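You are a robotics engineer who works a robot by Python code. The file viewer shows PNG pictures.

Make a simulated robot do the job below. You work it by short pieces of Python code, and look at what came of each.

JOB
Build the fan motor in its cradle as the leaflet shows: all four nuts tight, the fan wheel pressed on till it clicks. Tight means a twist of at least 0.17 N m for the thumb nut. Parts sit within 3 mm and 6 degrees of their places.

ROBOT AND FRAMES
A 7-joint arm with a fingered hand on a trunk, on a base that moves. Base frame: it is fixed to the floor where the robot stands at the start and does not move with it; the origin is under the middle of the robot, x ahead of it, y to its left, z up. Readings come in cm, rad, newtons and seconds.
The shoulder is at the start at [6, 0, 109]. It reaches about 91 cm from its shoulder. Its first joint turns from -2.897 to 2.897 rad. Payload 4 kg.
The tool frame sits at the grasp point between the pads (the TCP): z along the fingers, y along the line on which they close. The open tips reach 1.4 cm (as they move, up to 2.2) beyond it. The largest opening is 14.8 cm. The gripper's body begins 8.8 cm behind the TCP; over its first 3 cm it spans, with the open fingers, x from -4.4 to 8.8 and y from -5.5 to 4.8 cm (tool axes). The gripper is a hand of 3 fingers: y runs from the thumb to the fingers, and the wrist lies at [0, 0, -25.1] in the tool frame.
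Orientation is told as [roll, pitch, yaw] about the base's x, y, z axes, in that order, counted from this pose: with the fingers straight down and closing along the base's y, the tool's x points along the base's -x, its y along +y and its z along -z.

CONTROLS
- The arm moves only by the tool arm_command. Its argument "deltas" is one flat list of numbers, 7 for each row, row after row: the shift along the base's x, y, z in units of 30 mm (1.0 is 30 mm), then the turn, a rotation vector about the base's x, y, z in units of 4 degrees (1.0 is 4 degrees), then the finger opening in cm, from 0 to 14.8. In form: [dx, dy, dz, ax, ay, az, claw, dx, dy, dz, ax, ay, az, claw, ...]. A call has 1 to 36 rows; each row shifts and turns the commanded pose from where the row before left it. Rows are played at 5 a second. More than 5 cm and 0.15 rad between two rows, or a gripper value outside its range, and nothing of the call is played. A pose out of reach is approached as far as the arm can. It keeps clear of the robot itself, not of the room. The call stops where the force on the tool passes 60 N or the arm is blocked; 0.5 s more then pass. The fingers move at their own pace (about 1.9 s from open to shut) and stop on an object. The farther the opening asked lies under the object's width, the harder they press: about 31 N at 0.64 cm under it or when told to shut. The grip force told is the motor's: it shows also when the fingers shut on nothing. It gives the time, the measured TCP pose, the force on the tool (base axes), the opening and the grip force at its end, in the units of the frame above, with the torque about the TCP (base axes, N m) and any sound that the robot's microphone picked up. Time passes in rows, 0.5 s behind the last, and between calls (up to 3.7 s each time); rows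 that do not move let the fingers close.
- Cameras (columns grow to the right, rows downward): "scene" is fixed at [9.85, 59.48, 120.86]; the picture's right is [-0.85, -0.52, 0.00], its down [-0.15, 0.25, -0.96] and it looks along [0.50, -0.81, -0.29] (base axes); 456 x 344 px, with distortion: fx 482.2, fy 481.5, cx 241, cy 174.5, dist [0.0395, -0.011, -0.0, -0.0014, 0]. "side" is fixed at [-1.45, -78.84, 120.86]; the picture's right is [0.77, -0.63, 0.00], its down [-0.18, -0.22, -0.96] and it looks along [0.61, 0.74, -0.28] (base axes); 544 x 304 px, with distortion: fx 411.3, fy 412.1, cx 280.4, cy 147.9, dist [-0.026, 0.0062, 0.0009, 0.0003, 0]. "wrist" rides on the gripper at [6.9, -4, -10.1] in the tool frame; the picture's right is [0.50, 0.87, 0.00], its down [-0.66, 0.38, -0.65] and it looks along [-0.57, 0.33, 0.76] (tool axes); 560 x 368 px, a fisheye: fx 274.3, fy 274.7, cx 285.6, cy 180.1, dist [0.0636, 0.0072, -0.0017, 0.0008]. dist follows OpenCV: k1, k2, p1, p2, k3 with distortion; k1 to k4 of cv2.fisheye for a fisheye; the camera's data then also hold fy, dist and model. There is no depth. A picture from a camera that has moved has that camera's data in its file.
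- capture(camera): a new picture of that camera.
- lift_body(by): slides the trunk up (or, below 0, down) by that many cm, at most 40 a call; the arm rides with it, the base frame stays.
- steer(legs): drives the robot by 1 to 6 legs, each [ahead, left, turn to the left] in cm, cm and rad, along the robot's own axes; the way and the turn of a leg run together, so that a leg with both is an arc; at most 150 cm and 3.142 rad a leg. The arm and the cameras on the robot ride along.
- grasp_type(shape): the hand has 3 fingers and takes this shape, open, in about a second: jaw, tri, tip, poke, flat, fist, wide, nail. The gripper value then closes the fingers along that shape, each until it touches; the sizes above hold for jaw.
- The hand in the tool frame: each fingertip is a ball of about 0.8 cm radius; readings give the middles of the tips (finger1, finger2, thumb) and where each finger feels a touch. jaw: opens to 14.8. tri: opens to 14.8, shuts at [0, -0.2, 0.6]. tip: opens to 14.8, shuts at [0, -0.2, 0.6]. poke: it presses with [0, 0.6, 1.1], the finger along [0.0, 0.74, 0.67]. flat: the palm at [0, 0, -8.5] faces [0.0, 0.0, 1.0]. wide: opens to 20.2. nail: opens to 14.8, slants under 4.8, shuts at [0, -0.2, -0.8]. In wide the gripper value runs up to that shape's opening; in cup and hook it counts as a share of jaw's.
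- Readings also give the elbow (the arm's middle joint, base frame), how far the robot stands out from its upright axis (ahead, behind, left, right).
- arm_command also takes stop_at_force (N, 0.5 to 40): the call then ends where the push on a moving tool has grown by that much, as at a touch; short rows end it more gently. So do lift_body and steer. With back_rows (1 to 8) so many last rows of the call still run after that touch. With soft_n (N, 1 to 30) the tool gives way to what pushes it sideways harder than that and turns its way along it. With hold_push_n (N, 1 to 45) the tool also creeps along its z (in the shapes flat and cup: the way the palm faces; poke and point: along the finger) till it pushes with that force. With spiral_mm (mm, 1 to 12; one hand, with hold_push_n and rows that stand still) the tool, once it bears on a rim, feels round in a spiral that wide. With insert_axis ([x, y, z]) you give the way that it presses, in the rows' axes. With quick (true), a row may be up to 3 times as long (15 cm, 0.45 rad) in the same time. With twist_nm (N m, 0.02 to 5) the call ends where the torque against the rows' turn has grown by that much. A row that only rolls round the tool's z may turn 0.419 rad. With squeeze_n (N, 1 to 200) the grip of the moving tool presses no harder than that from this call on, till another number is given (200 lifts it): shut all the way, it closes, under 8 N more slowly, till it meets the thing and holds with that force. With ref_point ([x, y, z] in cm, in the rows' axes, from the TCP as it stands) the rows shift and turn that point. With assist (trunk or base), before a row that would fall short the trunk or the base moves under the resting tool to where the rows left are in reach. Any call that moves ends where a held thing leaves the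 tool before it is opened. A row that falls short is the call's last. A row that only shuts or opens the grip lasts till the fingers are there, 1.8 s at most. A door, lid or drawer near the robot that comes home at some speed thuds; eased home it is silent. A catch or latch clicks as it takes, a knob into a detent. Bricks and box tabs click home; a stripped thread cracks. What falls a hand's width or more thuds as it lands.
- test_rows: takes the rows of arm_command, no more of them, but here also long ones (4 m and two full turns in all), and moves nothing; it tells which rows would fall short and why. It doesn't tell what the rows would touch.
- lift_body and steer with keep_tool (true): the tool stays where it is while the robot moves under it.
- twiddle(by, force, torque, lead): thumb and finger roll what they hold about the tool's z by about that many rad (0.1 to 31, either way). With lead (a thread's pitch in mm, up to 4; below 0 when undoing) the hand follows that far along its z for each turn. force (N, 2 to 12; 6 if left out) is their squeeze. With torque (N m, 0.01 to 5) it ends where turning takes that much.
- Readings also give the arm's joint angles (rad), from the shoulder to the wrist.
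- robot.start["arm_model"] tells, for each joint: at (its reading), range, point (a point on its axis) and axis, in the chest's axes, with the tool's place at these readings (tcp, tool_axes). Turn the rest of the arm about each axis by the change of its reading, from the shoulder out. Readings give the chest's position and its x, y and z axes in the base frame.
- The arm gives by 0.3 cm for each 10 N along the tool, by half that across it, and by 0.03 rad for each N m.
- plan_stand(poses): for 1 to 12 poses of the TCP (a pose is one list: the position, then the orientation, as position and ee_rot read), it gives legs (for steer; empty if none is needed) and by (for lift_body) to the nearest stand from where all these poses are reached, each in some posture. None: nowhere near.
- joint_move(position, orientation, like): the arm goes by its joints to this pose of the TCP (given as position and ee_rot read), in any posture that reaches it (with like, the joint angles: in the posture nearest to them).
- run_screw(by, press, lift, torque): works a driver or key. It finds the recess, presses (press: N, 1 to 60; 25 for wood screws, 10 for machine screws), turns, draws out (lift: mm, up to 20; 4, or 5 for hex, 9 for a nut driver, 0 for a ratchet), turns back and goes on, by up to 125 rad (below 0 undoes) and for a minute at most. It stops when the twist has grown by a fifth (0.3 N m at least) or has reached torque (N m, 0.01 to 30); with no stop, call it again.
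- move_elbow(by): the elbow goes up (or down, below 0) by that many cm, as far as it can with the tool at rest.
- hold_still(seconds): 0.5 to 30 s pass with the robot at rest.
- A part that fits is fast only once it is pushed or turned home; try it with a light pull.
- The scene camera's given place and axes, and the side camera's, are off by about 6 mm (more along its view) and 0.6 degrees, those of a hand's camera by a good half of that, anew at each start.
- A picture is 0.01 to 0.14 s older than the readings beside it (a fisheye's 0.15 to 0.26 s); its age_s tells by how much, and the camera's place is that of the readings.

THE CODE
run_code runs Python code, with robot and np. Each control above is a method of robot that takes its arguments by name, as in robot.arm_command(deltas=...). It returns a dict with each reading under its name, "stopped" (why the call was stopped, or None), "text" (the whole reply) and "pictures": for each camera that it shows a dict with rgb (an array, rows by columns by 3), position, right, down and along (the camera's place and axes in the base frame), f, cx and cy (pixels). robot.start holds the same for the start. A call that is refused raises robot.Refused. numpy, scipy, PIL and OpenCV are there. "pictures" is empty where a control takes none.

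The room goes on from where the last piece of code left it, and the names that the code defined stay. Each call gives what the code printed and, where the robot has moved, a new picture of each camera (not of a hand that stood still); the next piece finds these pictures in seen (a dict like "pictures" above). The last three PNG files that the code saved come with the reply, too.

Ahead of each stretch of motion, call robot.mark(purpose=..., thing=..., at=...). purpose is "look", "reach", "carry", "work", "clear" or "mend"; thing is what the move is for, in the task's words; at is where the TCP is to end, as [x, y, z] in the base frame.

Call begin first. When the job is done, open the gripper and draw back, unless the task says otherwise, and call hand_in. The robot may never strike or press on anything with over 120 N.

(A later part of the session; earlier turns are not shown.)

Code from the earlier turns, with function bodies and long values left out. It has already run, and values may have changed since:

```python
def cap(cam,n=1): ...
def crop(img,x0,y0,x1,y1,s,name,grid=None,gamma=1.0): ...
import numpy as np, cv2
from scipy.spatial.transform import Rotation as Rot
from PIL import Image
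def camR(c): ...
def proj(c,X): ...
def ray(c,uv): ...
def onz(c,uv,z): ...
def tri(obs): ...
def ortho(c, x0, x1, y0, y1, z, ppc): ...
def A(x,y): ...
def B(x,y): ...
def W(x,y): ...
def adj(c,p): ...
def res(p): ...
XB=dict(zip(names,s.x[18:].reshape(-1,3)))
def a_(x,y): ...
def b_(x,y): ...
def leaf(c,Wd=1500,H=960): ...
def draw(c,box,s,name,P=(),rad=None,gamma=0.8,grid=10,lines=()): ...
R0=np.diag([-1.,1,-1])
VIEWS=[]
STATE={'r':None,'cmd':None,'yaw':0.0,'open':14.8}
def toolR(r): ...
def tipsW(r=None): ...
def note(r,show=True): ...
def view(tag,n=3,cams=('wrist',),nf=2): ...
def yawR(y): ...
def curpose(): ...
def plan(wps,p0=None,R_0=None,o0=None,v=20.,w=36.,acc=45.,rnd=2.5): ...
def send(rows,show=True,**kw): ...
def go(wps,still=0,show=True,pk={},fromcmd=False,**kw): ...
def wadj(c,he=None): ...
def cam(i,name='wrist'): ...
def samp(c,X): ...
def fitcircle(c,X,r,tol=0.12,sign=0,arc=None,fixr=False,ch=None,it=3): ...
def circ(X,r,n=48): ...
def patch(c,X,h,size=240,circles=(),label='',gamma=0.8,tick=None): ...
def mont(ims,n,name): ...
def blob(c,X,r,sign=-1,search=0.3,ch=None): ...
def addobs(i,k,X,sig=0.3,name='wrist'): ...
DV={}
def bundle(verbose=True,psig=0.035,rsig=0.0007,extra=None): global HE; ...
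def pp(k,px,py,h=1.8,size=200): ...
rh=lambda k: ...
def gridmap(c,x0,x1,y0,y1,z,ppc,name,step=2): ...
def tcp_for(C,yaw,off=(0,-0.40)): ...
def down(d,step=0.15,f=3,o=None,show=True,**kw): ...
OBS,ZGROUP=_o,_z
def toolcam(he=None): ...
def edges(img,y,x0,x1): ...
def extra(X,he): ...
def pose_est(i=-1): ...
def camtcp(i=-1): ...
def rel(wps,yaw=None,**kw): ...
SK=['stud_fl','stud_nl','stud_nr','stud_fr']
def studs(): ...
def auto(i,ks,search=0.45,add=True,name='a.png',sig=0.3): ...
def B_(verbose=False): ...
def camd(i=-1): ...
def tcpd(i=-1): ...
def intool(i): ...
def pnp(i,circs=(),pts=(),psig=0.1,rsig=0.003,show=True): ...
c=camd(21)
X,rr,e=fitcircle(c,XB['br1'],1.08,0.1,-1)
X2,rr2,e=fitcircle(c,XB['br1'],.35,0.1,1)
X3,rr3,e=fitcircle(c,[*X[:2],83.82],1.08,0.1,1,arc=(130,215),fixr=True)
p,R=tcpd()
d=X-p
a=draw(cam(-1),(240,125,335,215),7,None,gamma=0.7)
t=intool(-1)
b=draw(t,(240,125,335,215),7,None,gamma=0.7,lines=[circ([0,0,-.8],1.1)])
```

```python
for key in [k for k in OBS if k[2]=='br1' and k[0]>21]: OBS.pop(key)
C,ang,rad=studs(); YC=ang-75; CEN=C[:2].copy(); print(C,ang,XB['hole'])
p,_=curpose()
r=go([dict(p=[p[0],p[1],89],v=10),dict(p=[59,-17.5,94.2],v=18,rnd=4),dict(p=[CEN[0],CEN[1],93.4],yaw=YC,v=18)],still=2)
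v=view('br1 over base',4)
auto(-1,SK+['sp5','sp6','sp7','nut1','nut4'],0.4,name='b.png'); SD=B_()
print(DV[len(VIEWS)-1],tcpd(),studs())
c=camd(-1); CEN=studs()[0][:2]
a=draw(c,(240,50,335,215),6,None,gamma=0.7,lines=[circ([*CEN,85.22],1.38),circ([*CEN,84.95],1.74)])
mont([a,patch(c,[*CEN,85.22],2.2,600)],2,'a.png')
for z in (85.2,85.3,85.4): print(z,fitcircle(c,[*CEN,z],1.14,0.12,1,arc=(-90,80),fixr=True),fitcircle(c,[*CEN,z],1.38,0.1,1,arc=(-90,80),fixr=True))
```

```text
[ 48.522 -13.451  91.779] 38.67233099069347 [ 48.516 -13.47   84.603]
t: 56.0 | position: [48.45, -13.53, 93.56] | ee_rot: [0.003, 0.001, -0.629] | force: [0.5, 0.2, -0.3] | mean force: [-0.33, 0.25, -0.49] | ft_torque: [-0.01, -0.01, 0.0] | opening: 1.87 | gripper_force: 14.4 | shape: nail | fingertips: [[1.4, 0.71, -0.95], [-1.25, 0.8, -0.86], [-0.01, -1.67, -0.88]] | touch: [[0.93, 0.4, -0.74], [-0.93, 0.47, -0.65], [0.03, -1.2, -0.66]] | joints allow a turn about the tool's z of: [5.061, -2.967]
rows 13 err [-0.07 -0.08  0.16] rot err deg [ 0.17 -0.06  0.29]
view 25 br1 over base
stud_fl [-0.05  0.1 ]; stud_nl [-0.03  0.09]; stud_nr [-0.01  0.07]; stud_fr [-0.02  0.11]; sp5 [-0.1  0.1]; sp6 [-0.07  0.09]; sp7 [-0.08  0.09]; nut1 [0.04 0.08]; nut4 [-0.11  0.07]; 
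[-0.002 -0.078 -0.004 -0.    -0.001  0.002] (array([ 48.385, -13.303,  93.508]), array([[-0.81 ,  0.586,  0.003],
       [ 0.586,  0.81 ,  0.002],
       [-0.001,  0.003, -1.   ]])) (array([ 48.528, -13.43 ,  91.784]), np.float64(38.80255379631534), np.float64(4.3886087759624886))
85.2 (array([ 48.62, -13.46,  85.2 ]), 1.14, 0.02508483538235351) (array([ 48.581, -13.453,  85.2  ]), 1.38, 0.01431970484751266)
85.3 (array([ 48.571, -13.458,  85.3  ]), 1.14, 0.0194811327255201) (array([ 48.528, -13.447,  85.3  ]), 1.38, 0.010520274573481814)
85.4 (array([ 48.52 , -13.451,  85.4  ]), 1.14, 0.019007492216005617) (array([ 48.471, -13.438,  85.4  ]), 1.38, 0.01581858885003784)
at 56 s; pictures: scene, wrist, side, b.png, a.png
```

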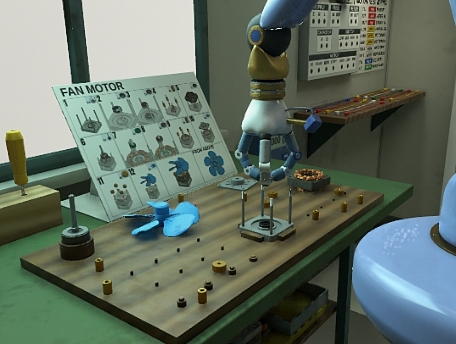

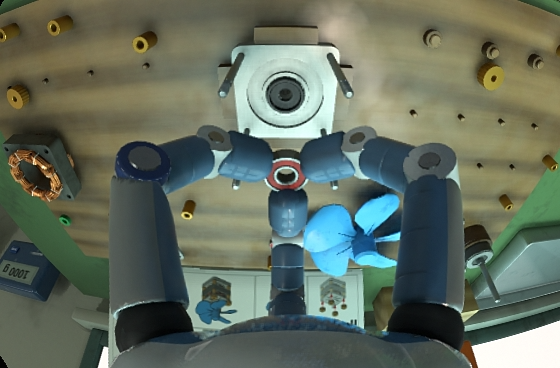

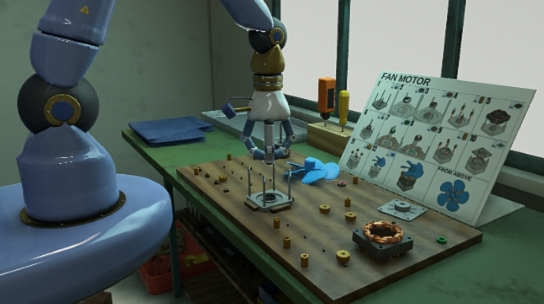

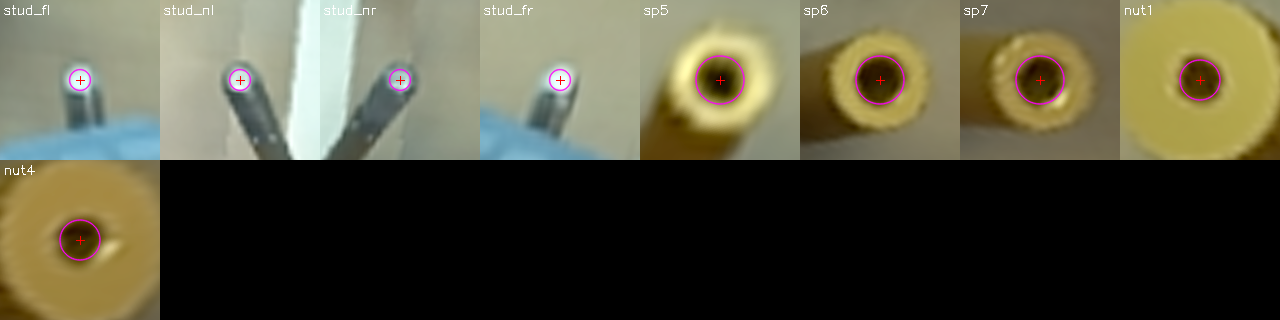

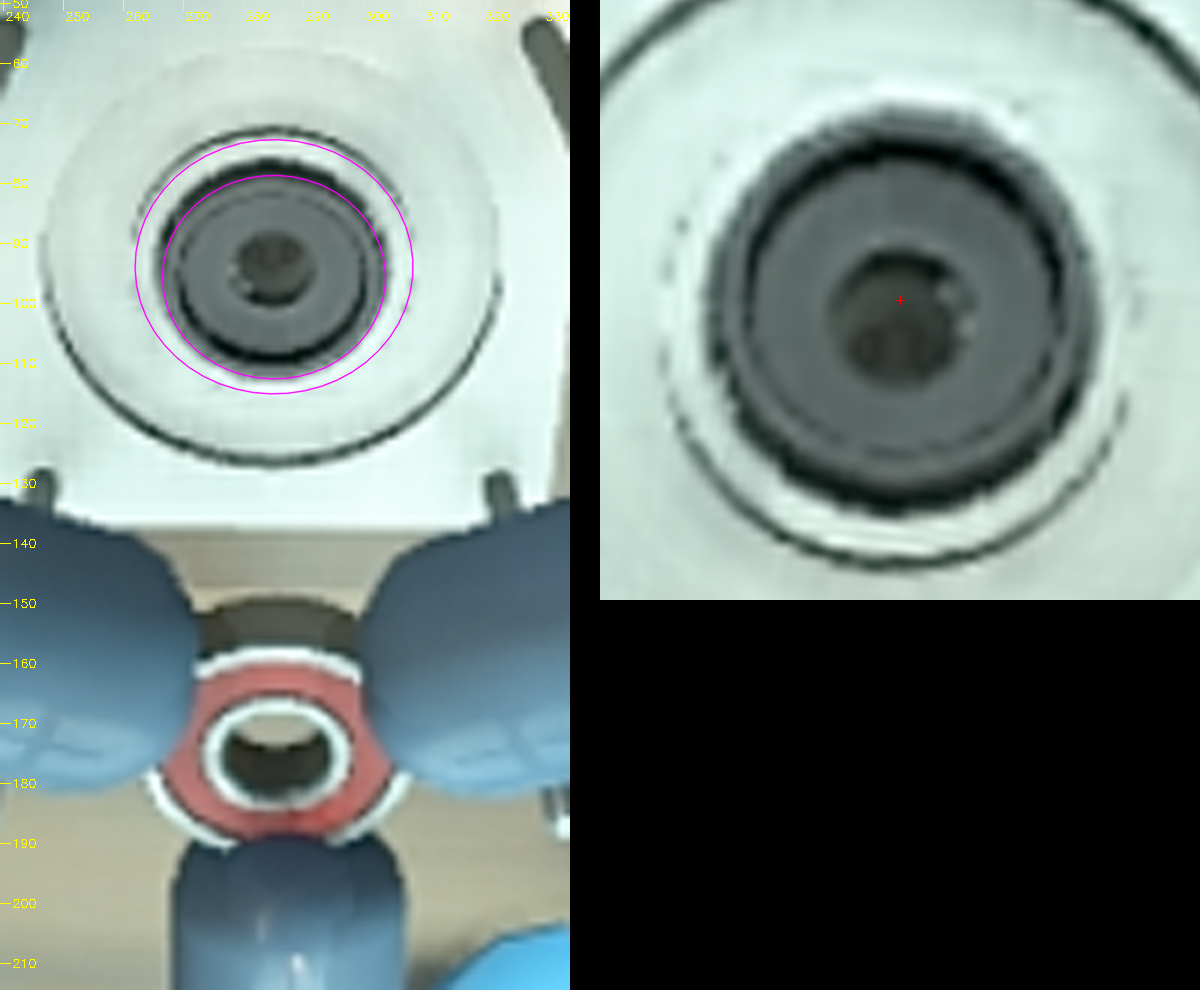

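```python
def bearing_tool(i,z):
    t=intool(i); X=onz(t,(285.5,175),z); X,rr,e=fitcircle(t,X,0.56,0.08,-1,ch=(0,.5,.5)); return X,rr,e
for i in (23,24,25): print(i,bearing_tool(i,-.88))
Xb=bearing_tool(25,-.87)[0]
p,R=tcpd(); tgt=np.array([48.55,-13.45]); d=tgt-(p+R@Xb)[:2]; print(d)
rows=[[d[0]/3,d[1]/3,-.3/3,0,0,-.3/4,0]]+[[0,0,-.5/3,0,0,0,0]]*14+[[0,0,-.15/3,0,0,0,0],[0,0,0,0,0,0,0],[0,0,0,0,0,0,0]]
r=send(rows,stop_at_force=3)
v=view('br1 low',4)
pnp(-1,[([*CEN,84.95],1.74,(130,215),-1),([*CEN,85.05],2.89,(-50,-20,8,38),1),([*CEN,85.05],2.89,(130,215),0)],['sp6'])
draw(camd(-1),(245,105,330,205),10,'a.png',gamma=0.6,lines=[circ([*CEN,85.25],1.38),circ([*CEN,84.95],1.74)]);
print(bearing_tool(-1,-.87))
```

```text
23 (array([-0.169,  0.017, -0.88 ]), np.float64(0.5756933727441781), 0.007181095657098624)
24 (array([-0.13 , -0.008, -0.88 ]), np.float64(0.5750504660122783), 0.009557321453381007)
25 (array([-0.129, -0.012, -0.88 ]), np.float64(0.5716749138949412), 0.008310019717993)
[ 0.061 -0.06 ]
t: 60.1 | position: [48.49, -13.53, 86.1] | ee_rot: [0.003, 0.003, -0.637] | force: [-0.2, 0.1, -0.5] | mean force: [0.1, 0.05, -0.17] | ft_torque: [0.0, -0.01, 0.0] | opening: 1.87 | gripper_force: 14.2 | shape: nail | fingertips: [[1.4, 0.71, -0.95], [-1.25, 0.8, -0.86], [-0.01, -1.67, -0.88]] | touch: [[0.93, 0.41, -0.54], [-0.88, 0.47, -0.64], [-0.01, -1.18, -0.69]] | joints allow a turn about the tool's z of: [5.061, -2.967]
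view 26 br1 low
pnp 26 [ 0.045  0.128  0.096  0.002 -0.001 -0.002] rms 0.73 tcp [ 48.516 -13.36   86.194] tilt [0.    0.005]
(array([-0.139, -0.028, -0.87 ]), np.float64(0.5737254958338999), 0.007623609535782672)
at 60 s; pictures: scene, wrist, side, a.png
```

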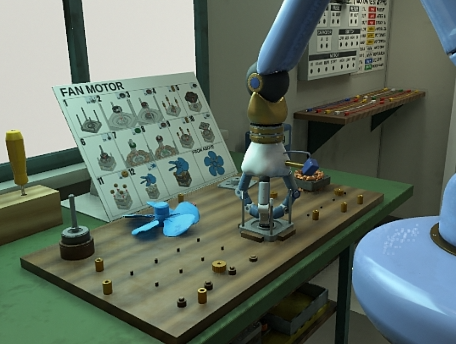

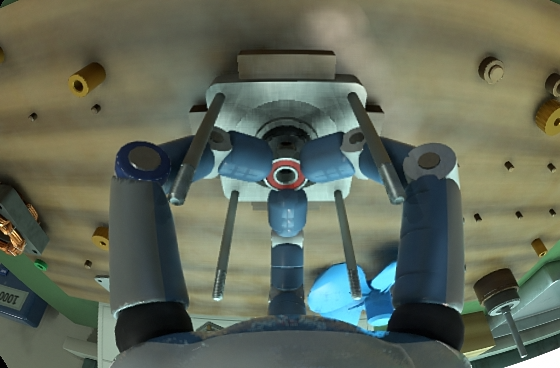

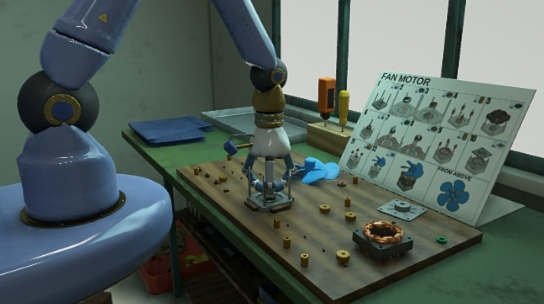

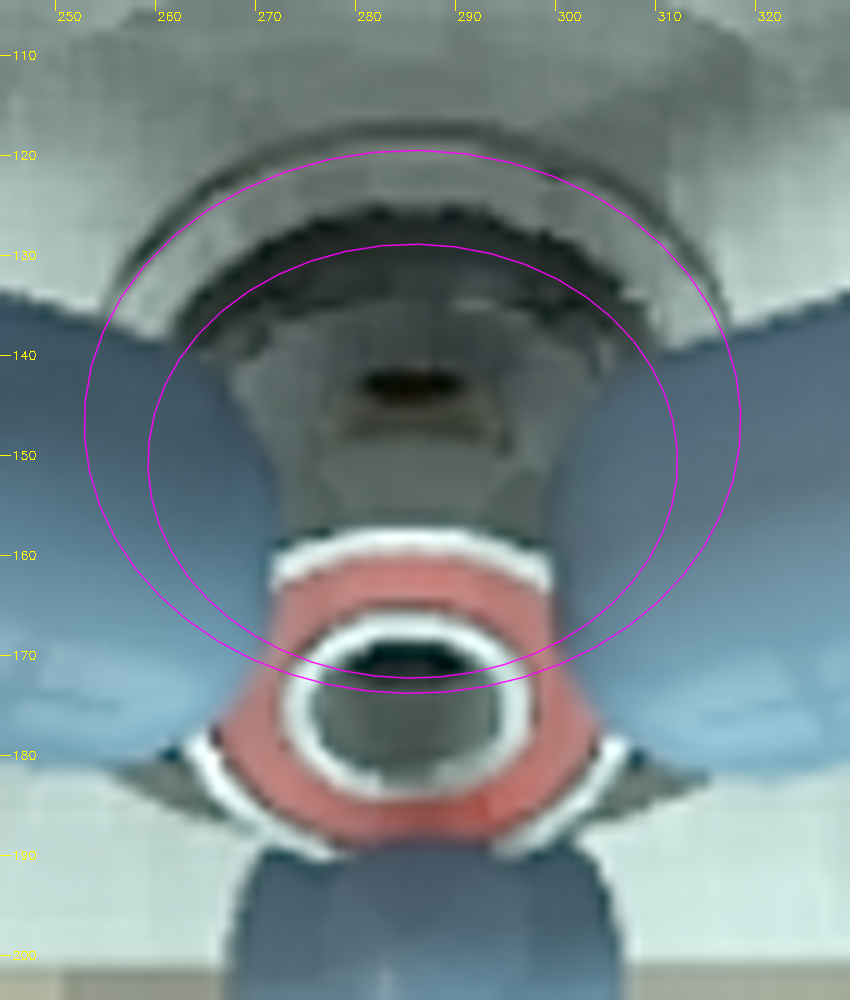

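```python
rows=[[-0.03/3,0.03/3,-.2/3,0,0,0,0],[0,0,-.2/3,0,0,0,0]]+[[0,0,-.1/3,0,0,0,0]]*9
r=send(rows,stop_at_force=2.5)
v=view('br1 touch',6)
pnp(-1,[([*CEN,84.95],1.74,(135,210),-1),([*CEN,85.05],2.89,(-50,-20,8,38),1),([*CEN,85.05],2.89,(135,210),0)],['sp6'])
a=draw(camd(-1),(250,115,325,205),9,None,gamma=0.5);
b=draw(camd(-1),(250,115,325,205),9,None,gamma=0.5,lines=[circ([*CEN,85.25],1.38),circ([*CEN,85.25],1.14),circ([*CEN,84.95],1.74)]);
mont([a,b],2,'a.png')
print(bearing_tool(-1,-.87))
```

```text
t: 62.7 | position: [48.45, -13.51, 85.31] | ee_rot: [0.003, 0.003, -0.637] | force: [0.3, 0.9, 1.8] | ft_torque: [-0.01, 0.0, -0.01] | opening: 1.87 | gripper_force: 14.5 | shape: nail | fingertips: [[1.4, 0.71, -0.95], [-1.25, 0.8, -0.86], [-0.01, -1.67, -0.88]] | touch: [[0.96, 0.42, -0.58], [-0.93, 0.54, -0.57], [-0.07, -1.16, -0.55]] | joints allow a turn about the tool's z of: [5.061, -2.967] | stopped in row 11: the force on the tool changed by as much as was asked; the commanded pose now lies on the row's line, as far along as the tool got
view 27 br1 touch
pnp 27 [ 0.058  0.03   0.003  0.001 -0.001 -0.002] rms 0.6 tcp [ 48.491 -13.431  85.143] tilt [0.    0.005]
(array([-0.138, -0.023, -0.87 ]), np.float64(0.572477185094833), 0.00736310941258933)
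at 63 s; pictures: scene, wrist, side, a.png
```

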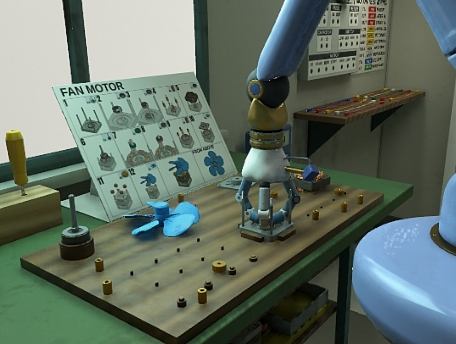

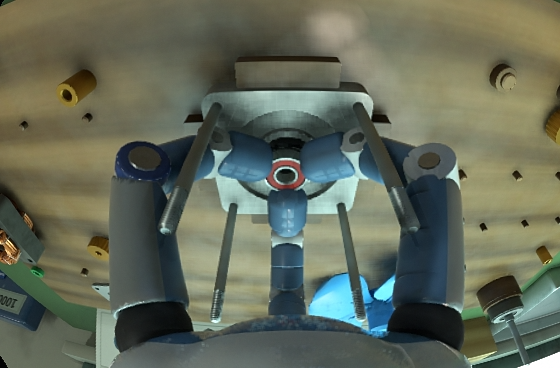

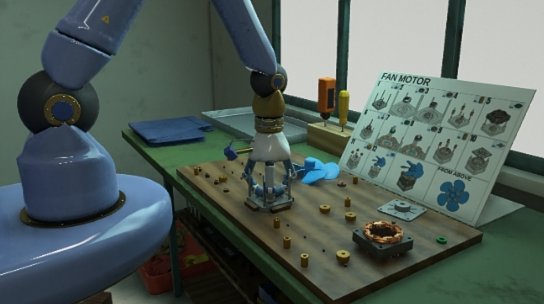

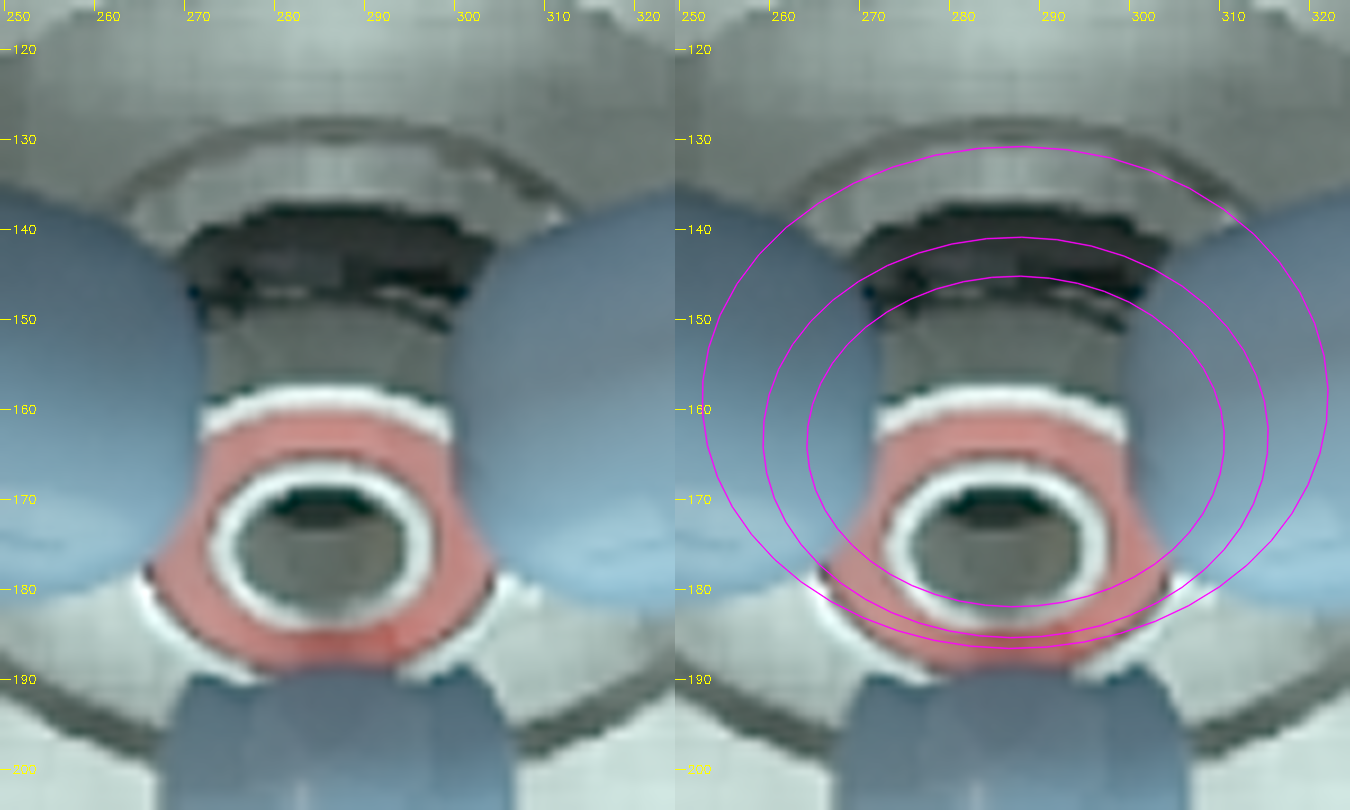

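```python
r=send([[0.01/3,0.08/3,0.03/3,0,0,0,0],[0,0,0,0,0,0,0]])
v=view('br1 touch2',6)
pnp(-1,[([*CEN,84.95],1.74,(135,210),-1),([*CEN,85.05],2.89,(-50,-20,8,38),1),([*CEN,85.05],2.89,(135,210),0)],['sp6'])
a=draw(camd(-1),(250,115,325,205),9,None,gamma=0.5);
b=draw(camd(-1),(250,115,325,205),9,None,gamma=0.5,lines=[circ([*CEN,85.35],1.38),circ([*CEN,85.35],1.14),circ([*CEN,84.95],1.74),circ([*CEN,86.15],.573)]);
mont([a,b],2,'a.png')
print(bearing_tool(-1,-.87))
```

```text
t: 63.1 | position: [48.49, -13.32, 85.14] | ee_rot: [0.003, 0.003, -0.637] | force: [-0.8, -0.2, 0.9] | ft_torque: [0.03, -0.03, 0.01] | opening: 1.87 | gripper_force: 13.5 | shape: nail | fingertips: [[1.4, 0.71, -0.95], [-1.25, 0.8, -0.86], [-0.01, -1.67, -0.88]] | touch: [[0.92, 0.42, -0.56], [-0.94, 0.48, -0.6], [0.01, -1.17, -0.65]] | joints allow a turn about the tool's z of: [5.061, -2.967]
view 28 br1 touch2
pnp 28 [-0.132 -0.097  0.028 -0.    -0.001 -0.002] rms 0.53 tcp [ 48.499 -13.428  85.129] tilt [0.    0.003]
(array([-0.137, -0.023, -0.87 ]), np.float64(0.5711067016859891), 0.007928313005726995)
at 63 s; pictures: scene, wrist, side, a.png
```

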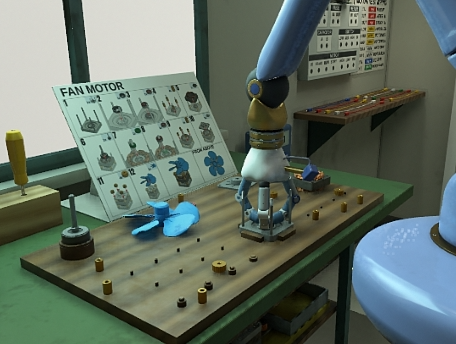

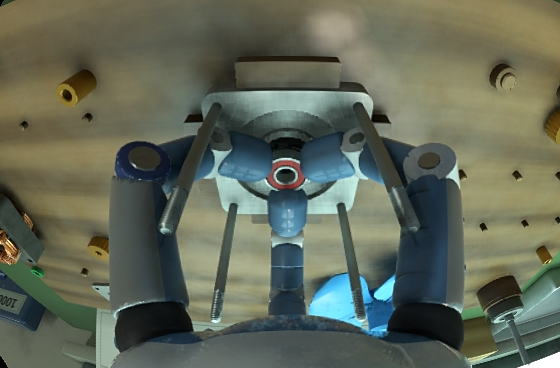

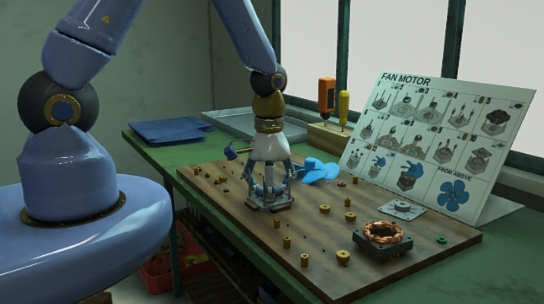

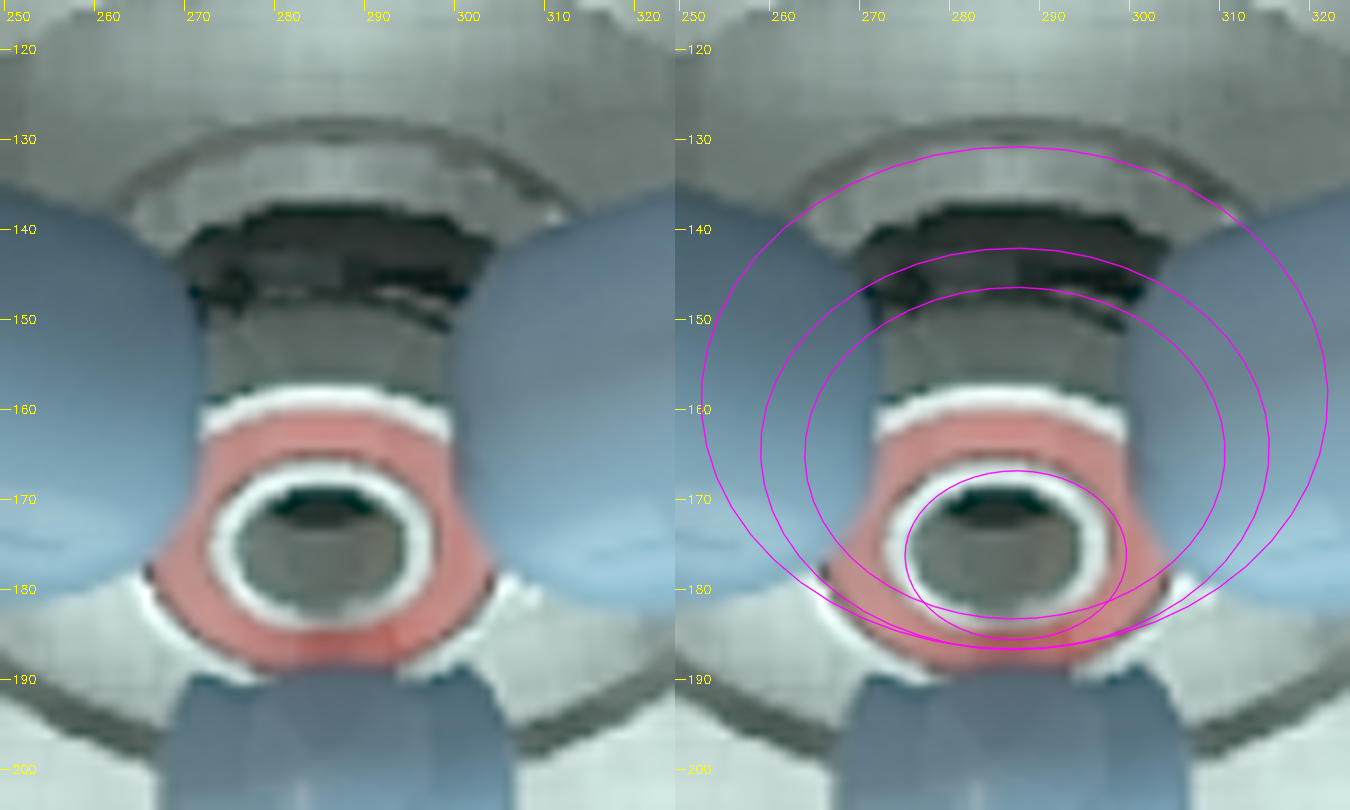

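```python
def settle(s=0.5,show=True): return note(robot.hold_still(seconds=s),show)
settle()
v=view('br1 touch3',6)
CIRC=[([*CEN,84.95],1.74,(135,210),-1),([*CEN,85.05],2.89,(-50,-20,8,38),1),([*CEN,85.05],2.89,(135,210),0)]
pnp(-1,CIRC,['sp6'])
a=draw(camd(-1),(250,115,325,205),9,None,gamma=0.5);
b=draw(camd(-1),(250,115,325,205),9,None,gamma=0.5,lines=[circ([*CEN,85.35],1.38),circ([*CEN,85.35],1.14),circ([*CEN,84.95],1.74),circ([*CEN,86.08],.573)]);
mont([a,b],2,'a.png')
print(bearing_tool(-1,-.87))
```

```text
t: 63.6 | position: [48.49, -13.34, 85.14] | ee_rot: [0.003, 0.003, -0.637] | force: [0.2, -0.4, 0.2] | mean force: [0.09, 0.17, 0.05] | ft_torque: [0.01, 0.03, 0.04] | opening: 1.87 | gripper_force: 14.5 | shape: nail | fingertips: [[1.4, 0.71, -0.95], [-1.25, 0.8, -0.86], [-0.01, -1.67, -0.88]] | touch: [[0.92, 0.46, -0.6], [-0.91, 0.5, -0.58], [-0.02, -1.22, -0.65]]
view 29 br1 touch3
pnp 29 [-0.087  0.057  0.121  0.001 -0.    -0.001] rms 0.6 tcp [ 48.536 -13.267  85.214] tilt [-0.     0.004]
(array([-0.137, -0.027, -0.87 ]), np.float64(0.5734341804478017), 0.007532139084423739)
at 64 s; pictures: scene, wrist, side, a.png
```

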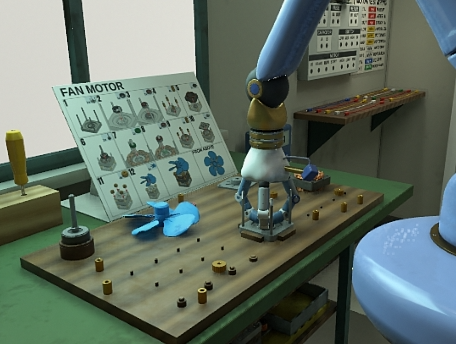

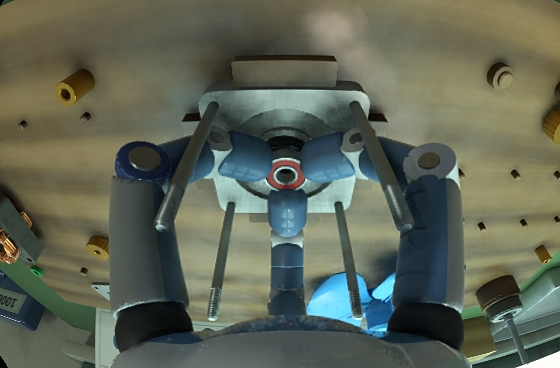

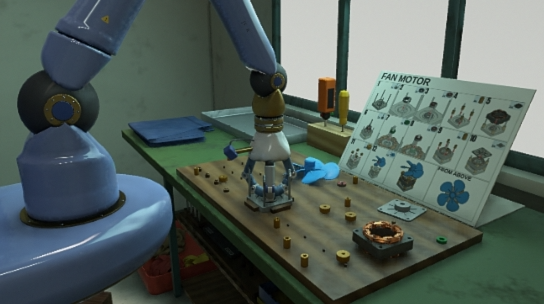

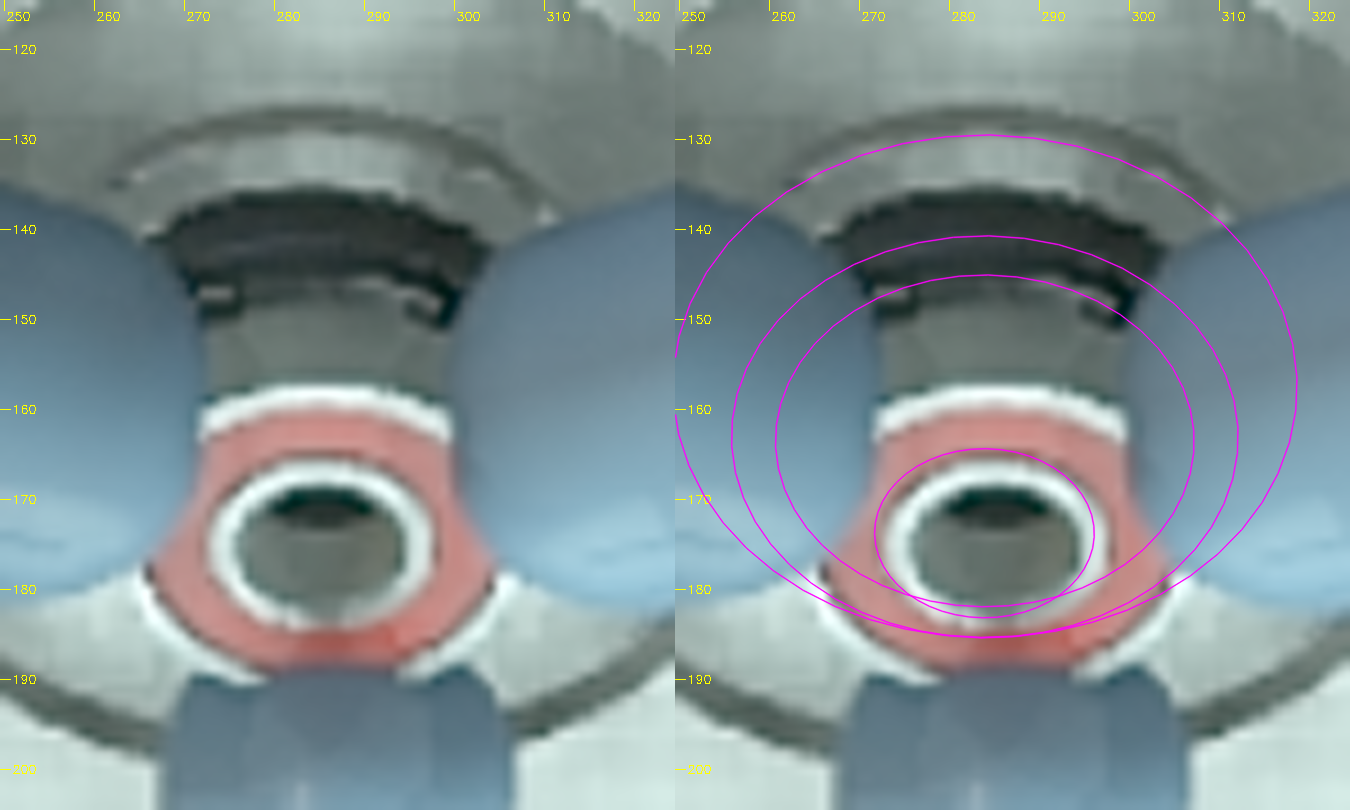

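```python
r=send([[-0.03/3,-0.07/3,0,0,0,0,0],[0,0,-0.08/3,0,0,0,0]]); settle()
v=view('br1 touch4',6)
pnp(-1,CIRC,['sp6'])
a=draw(camd(-1),(250,115,325,205),9,None,gamma=0.5);
b=draw(camd(-1),(250,115,325,205),9,None,gamma=0.5,lines=[circ([*CEN,85.35],1.38),circ([*CEN,85.35],1.14),circ([*CEN,84.95],1.74),circ([*CEN,86.08],.573)]);
mont([a,b],2,'a.png')
```

```text
t: 64.3 | position: [48.49, -13.33, 85.11] | ee_rot: [0.003, 0.003, -0.637] | force: [0.5, 0.1, 2.2] | ft_torque: [-0.01, 0.01, 0.05] | opening: 1.89 | gripper_force: 13.9 | shape: nail | fingertips: [[1.4, 0.71, -0.95], [-1.25, 0.8, -0.86], [-0.01, -1.67, -0.88]] | touch: [[0.85, 0.34, -0.68], [-0.96, 0.58, -0.64], [-0.04, -1.2, -0.63]] | joints allow a turn about the tool's z of: [5.061, -2.967]
t: 64.8 | position: [48.49, -13.33, 85.11] | ee_rot: [0.002, 0.003, -0.637] | force: [0.5, 0.0, 3.0] | mean force: [0.26, -0.2, 1.8] | ft_torque: [-0.02, 0.0, 0.01] | opening: 1.89 | gripper_force: 13.7 | shape: nail | fingertips: [[1.4, 0.71, -0.95], [-1.25, 0.8, -0.86], [-0.01, -1.67, -0.88]] | touch: [[0.84, 0.4, -0.58], [-0.88, 0.55, -0.65], [-0.05, -1.22, -0.61]]
view 30 br1 touch4
pnp 30 [-0.05   0.052  0.095  0.002  0.    -0.001] rms 0.62 tcp [ 48.461 -13.333  85.145] tilt [-0.001  0.006]
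at 65 s; pictures: scene, wrist, side, a.png
```

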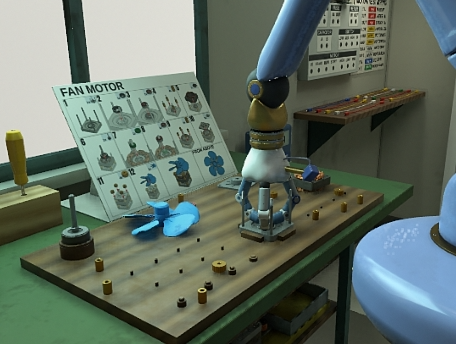

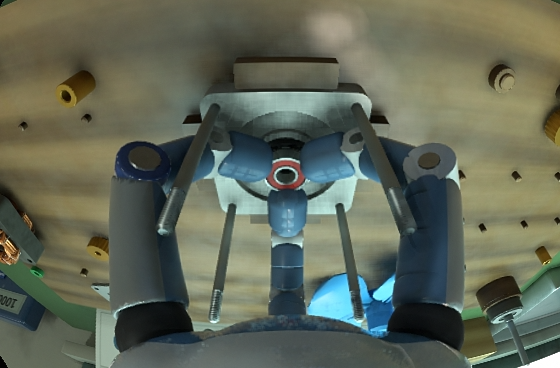

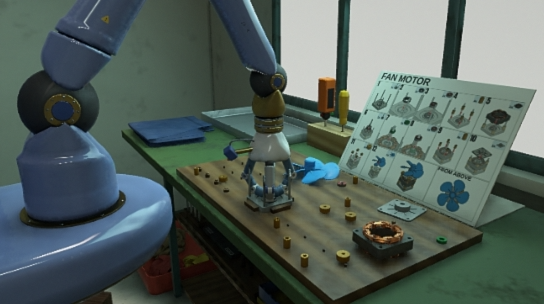

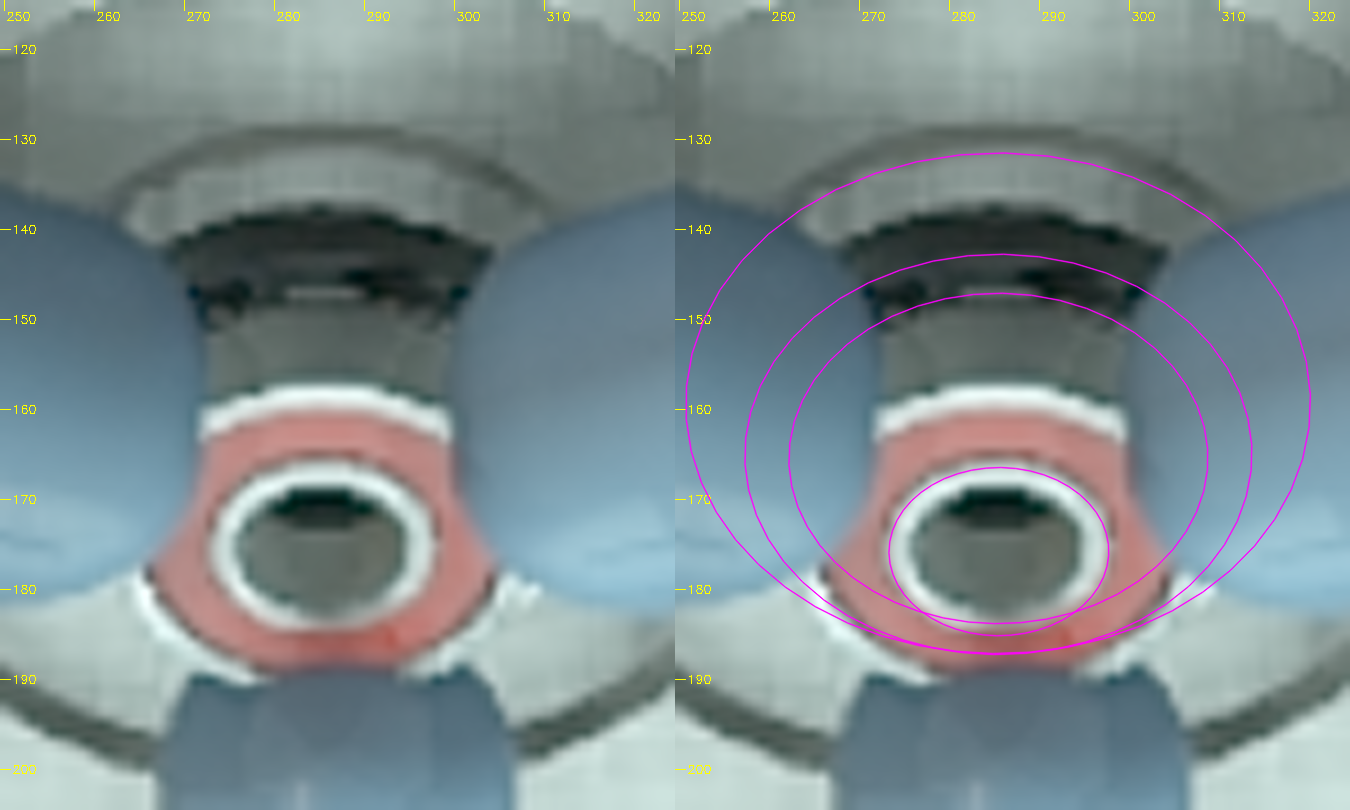

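```python
robot.mark(purpose='clear',thing='red bearing',at=[48.5,-13.4,86])
r=send([[0,0,0,0,0,0,2.5],[0,0,0,0,0,0,3.0],[0,0,0,0,0,0,3.0],[0,0,.4/3,0,0,0,3.0],[0,0,.4/3,0,0,0,3.0]]); settle()
v=view('br1 released',5,('wrist','scene','side'),3)
pnp(-1,CIRC,['sp6'])
a=draw(camd(-1),(245,110,330,200),8,None,gamma=0.55);
b=draw(camd(-1),(245,110,330,200),8,None,gamma=0.55,lines=[circ([*CEN,85.35],1.38),circ([*CEN,84.95],1.74),circ([*CEN,85.63],.573),circ([*CEN,85.63],1.1)]);
mont([a,b],2,'a.png')
```

```text
t: 66.7 | position: [48.45, -13.33, 85.96] | ee_rot: [0.003, 0.003, -0.637] | force: [-0.1, 0.4, 0.3] | ft_torque: [0.02, 0.02, -0.01] | opening: 3.09 | gripper_force: 0.1 | shape: nail | fingertips: [[1.88, 0.97, -0.93], [-1.84, 1.14, -0.96], [0.12, -2.33, -0.87]] | joints allow a turn about the tool's z of: [5.061, -2.967]
t: 67.2 | position: [48.47, -13.33, 85.94] | ee_rot: [0.003, 0.003, -0.637] | force: [0.0, 0.0, -0.3] | mean force: [0.12, -0.11, 0.33] | ft_torque: [-0.01, 0.02, 0.0] | opening: 3.09 | gripper_force: 0.1 | shape: nail | fingertips: [[1.88, 0.97, -0.93], [-1.84, 1.14, -0.96], [0.12, -2.33, -0.87]]
view 31 br1 released
pnp 31 [-0.043  0.106  0.074  0.002 -0.001 -0.   ] rms 0.4 tcp [ 48.465 -13.332  85.945] tilt [0.002 0.005]
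at 67 s; pictures: scene, wrist, side, a.png
```

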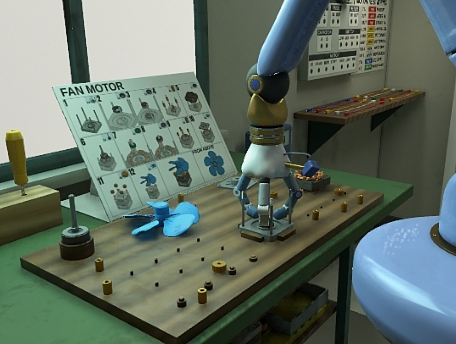

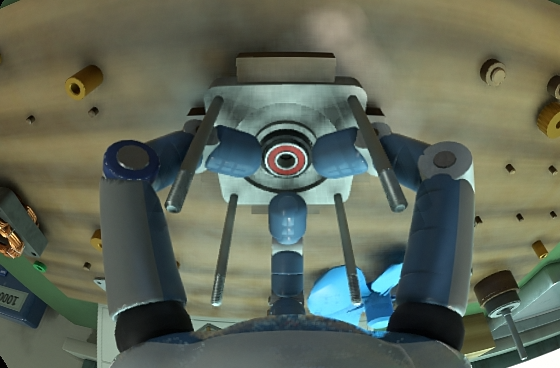

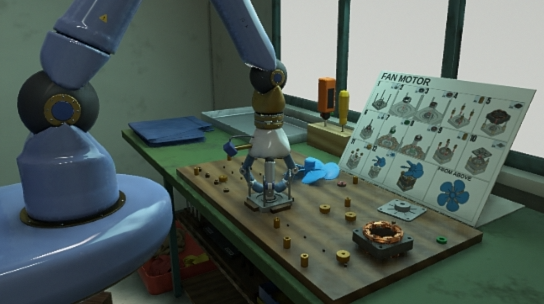

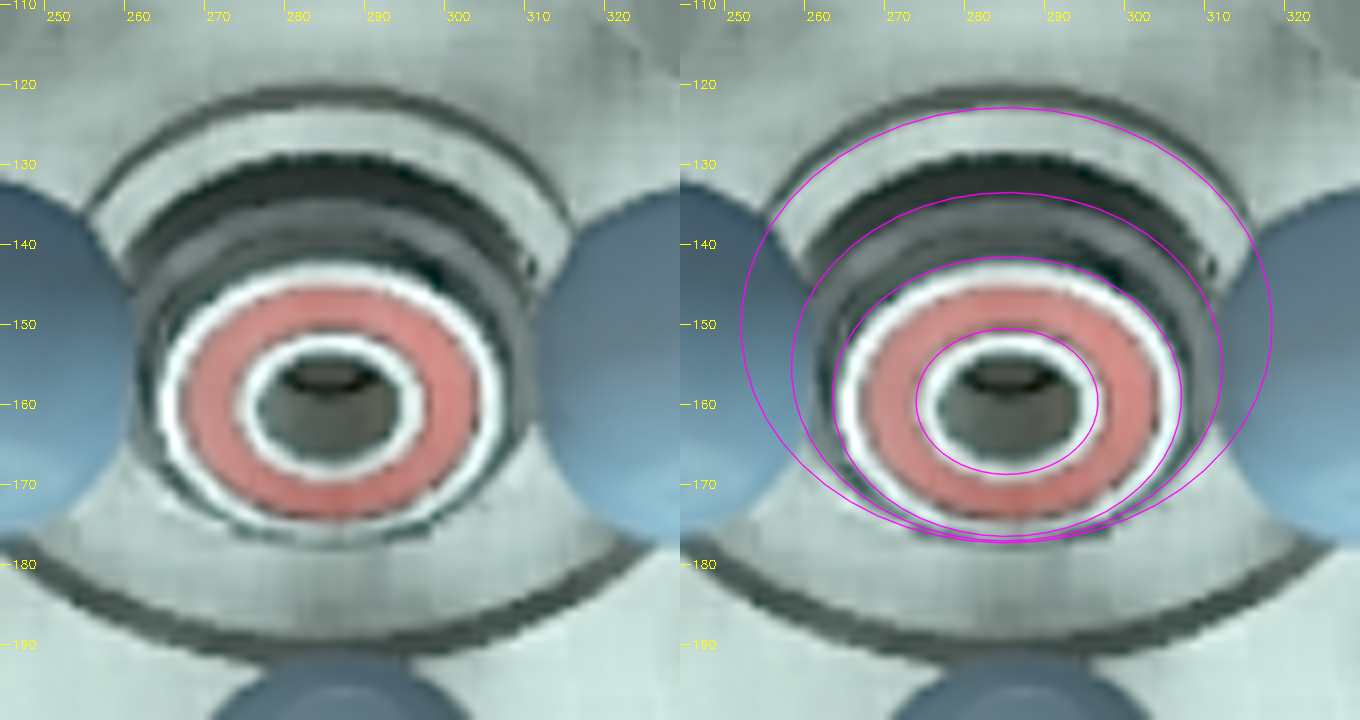

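```python
robot.mark(purpose='work',thing='bearing and cup, pressed home',at=[48.5,-13.4,85.4])
r=send([[0.05/3,-0.08/3,0,0,0,0,1.0],[0,0,0,0,0,0,1.0],[0,0,0,0,0,0,1.0]]+[[0,0,-.15/3,0,0,0,1.0]]*8,stop_at_force=9)
v=view('br1 pressed',3)
pnp(-1,CIRC,['sp6'])
a=draw(camd(-1),(245,110,330,200),8,None,gamma=0.55,lines=[circ([*CEN,85.35],1.38),circ([*CEN,84.95],1.74),circ([*CEN,85.63],.573),circ([*CEN,85.63],1.1)]);
mont([a],1,'a.png')
```

```text
t: 70.6 | position: [48.54, -13.5, 85.54] | ee_rot: [0.003, 0.001, -0.637] | force: [0.2, 0.2, 3.9] | ft_torque: [-0.01, 0.06, 0.0] | opening: 1.0 | gripper_force: 0.0 | shape: nail | fingertips: [[1.1, 0.7, -0.86], [-1.11, 0.6, -0.73], [0.02, -1.27, -0.83]] | touch: [[0.93, 0.6, -0.14], [-0.78, 0.27, -0.12], [0.04, -0.97, -0.11]] | joints allow a turn about the tool's z of: [5.061, -2.967] | stopped in row 10: the force on the tool changed by as much as was asked; the commanded pose now lies on the row's line, as far along as the tool got
view 32 br1 pressed
pnp 32 [-0.122  0.014  0.026  0.001 -0.001  0.   ] rms 0.55 tcp [ 48.521 -13.454  85.566] tilt [0.001 0.004]
at 71 s; pictures: scene, wrist, side, a.png
```

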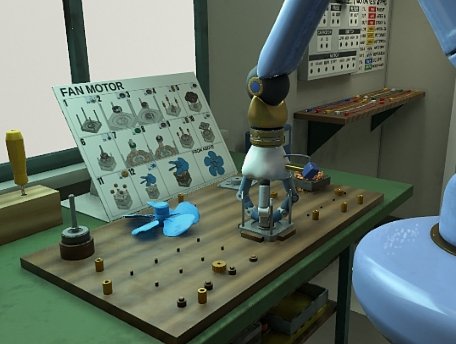

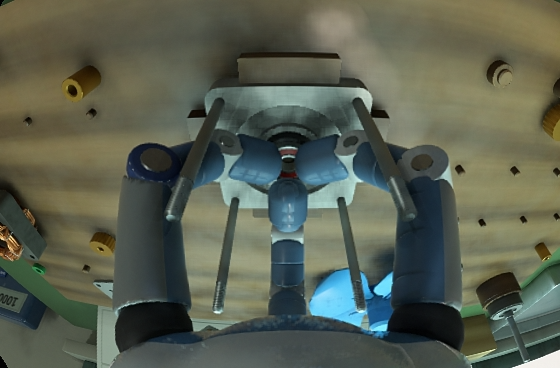

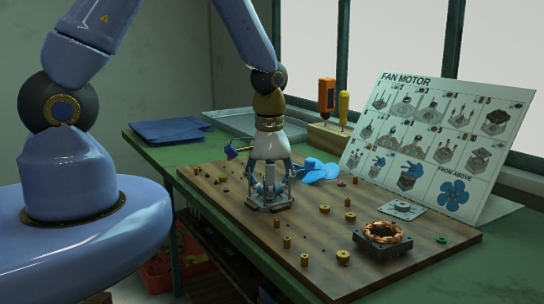

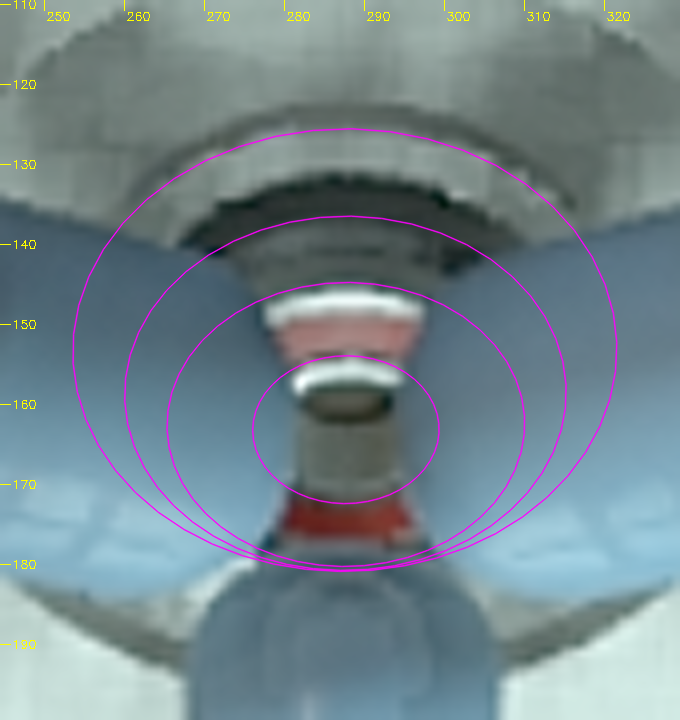

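```python
lib6=r'''
def setest(i=-1,dz=0.0):
    """the commanded pose, as far as it is known, from a settled picture"""
    p,R=tcpd(i); R=Rot.from_matrix(np.array([R@R0,Rot.from_euler('xyz',VIEWS[i]['r']['ee_rot']).as_matrix()])).mean()
    STATE['est']=(p+[0,0,dz],R)
def send(rows,show=True,**kw):
    rows=np.asarray(rows,float).reshape(-1,7)
    r=robot.arm_command(deltas=[float(round(x,5)) for x in rows.ravel()],**kw)
    STATE['open']=float(rows[-1,6]); note(r,show)
    if r['stopped'] or 'hold_push_n' in kw or 'soft_n' in kw: STATE['est']=curpose()
    else:
        p,R=STATE['est']
        for q in rows: p=p+q[:3]*3; R=Rot.from_rotvec(np.radians(q[3:6]*4))*R
        STATE['est']=(p,R)
    return r
def go(wps,still=0,show=True,pk={},**kw):
    rows,p,R=plan(wps,p0=STATE['est'][0],R_0=STATE['est'][1],**pk)
    if still: rows=np.r_[rows,[[0]*6+[rows[-1,6]]]*still]
    assert len(rows)<=36,len(rows)
    t=robot.test_rows(deltas=[float(x) for x in rows.ravel()])['text']
    if not t.startswith('every row'): print('TEST:',t); raise RuntimeError('reach')
    r=send(rows,show,**kw)
    if show: print('rows',len(rows),'err',np.round(np.array(r['position'])-p,2),'rot err deg',np.round(np.degrees((curpose()[1]*R.inv()).as_rotvec()),2))
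    return r
def here(dz=0): return STATE['est'][0]+[0,0,dz]
def at(z): p=STATE['est'][0]; return [p[0],p[1],z]
'''
open('lib6.py','w').write(lib6); exec(lib6)
setest(-1,-0.1)
robot.mark(purpose='reach',thing='brass spacer 1',at=[*XB['sp4'][:2],84.3])
b=XB['sp4']; print(b)
r=go([dict(p=at(94.2),v=12,rnd=1.5),dict(p=[61,-16,94],o=2.8,v=22,rnd=4),dict(p=[b[0],b[1],89.5],yaw=-60,v=22),dict(p=[b[0],b[1],86.6],v=8)],still=3)
v=view('above sp4',3)
auto(-1,['sp4','sp5','br2'],0.3,name='b.png'); SD=B_()
print(tcpd(),XB['sp4'])
draw(camd(-1),(100,20,470,300),3.5,'a.png',[XB[k] for k in ('br2','sp4','sp5','cover','nut2','nut3')],grid=20);
```

```text
[ 71.618 -17.572  85.566]
t: 74.2 | position: [71.5, -17.72, 86.54] | ee_rot: [-0.001, -0.001, -1.043] | force: [-0.5, 0.3, -0.4] | mean force: [0.0, -0.08, 0.1] | ft_torque: [0.01, -0.03, -0.02] | opening: 2.69 | gripper_force: 0.2 | shape: nail | fingertips: [[1.91, 1.13, -0.82], [-1.88, 1.11, -0.78], [0.02, -2.18, -0.77]] | joints allow a turn about the tool's z of: [4.014, -2.618]
rows 17 err [-0.12 -0.15 -0.06] rot err deg [-0.08  0.02  0.24]
view 33 above sp4
sp4 [ 0.02 -0.04]; sp5 [0.09 0.07]; br2 [ 0.07 -0.02]; 
(array([ 71.472, -17.612,  86.518]), array([[-0.505,  0.863, -0.002],
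       [ 0.863,  0.505, -0.002],
       [-0.001, -0.003, -1.   ]])) [ 71.638 -17.609  85.565]
at 74 s; pictures: scene, wrist, side, b.png, a.png
```

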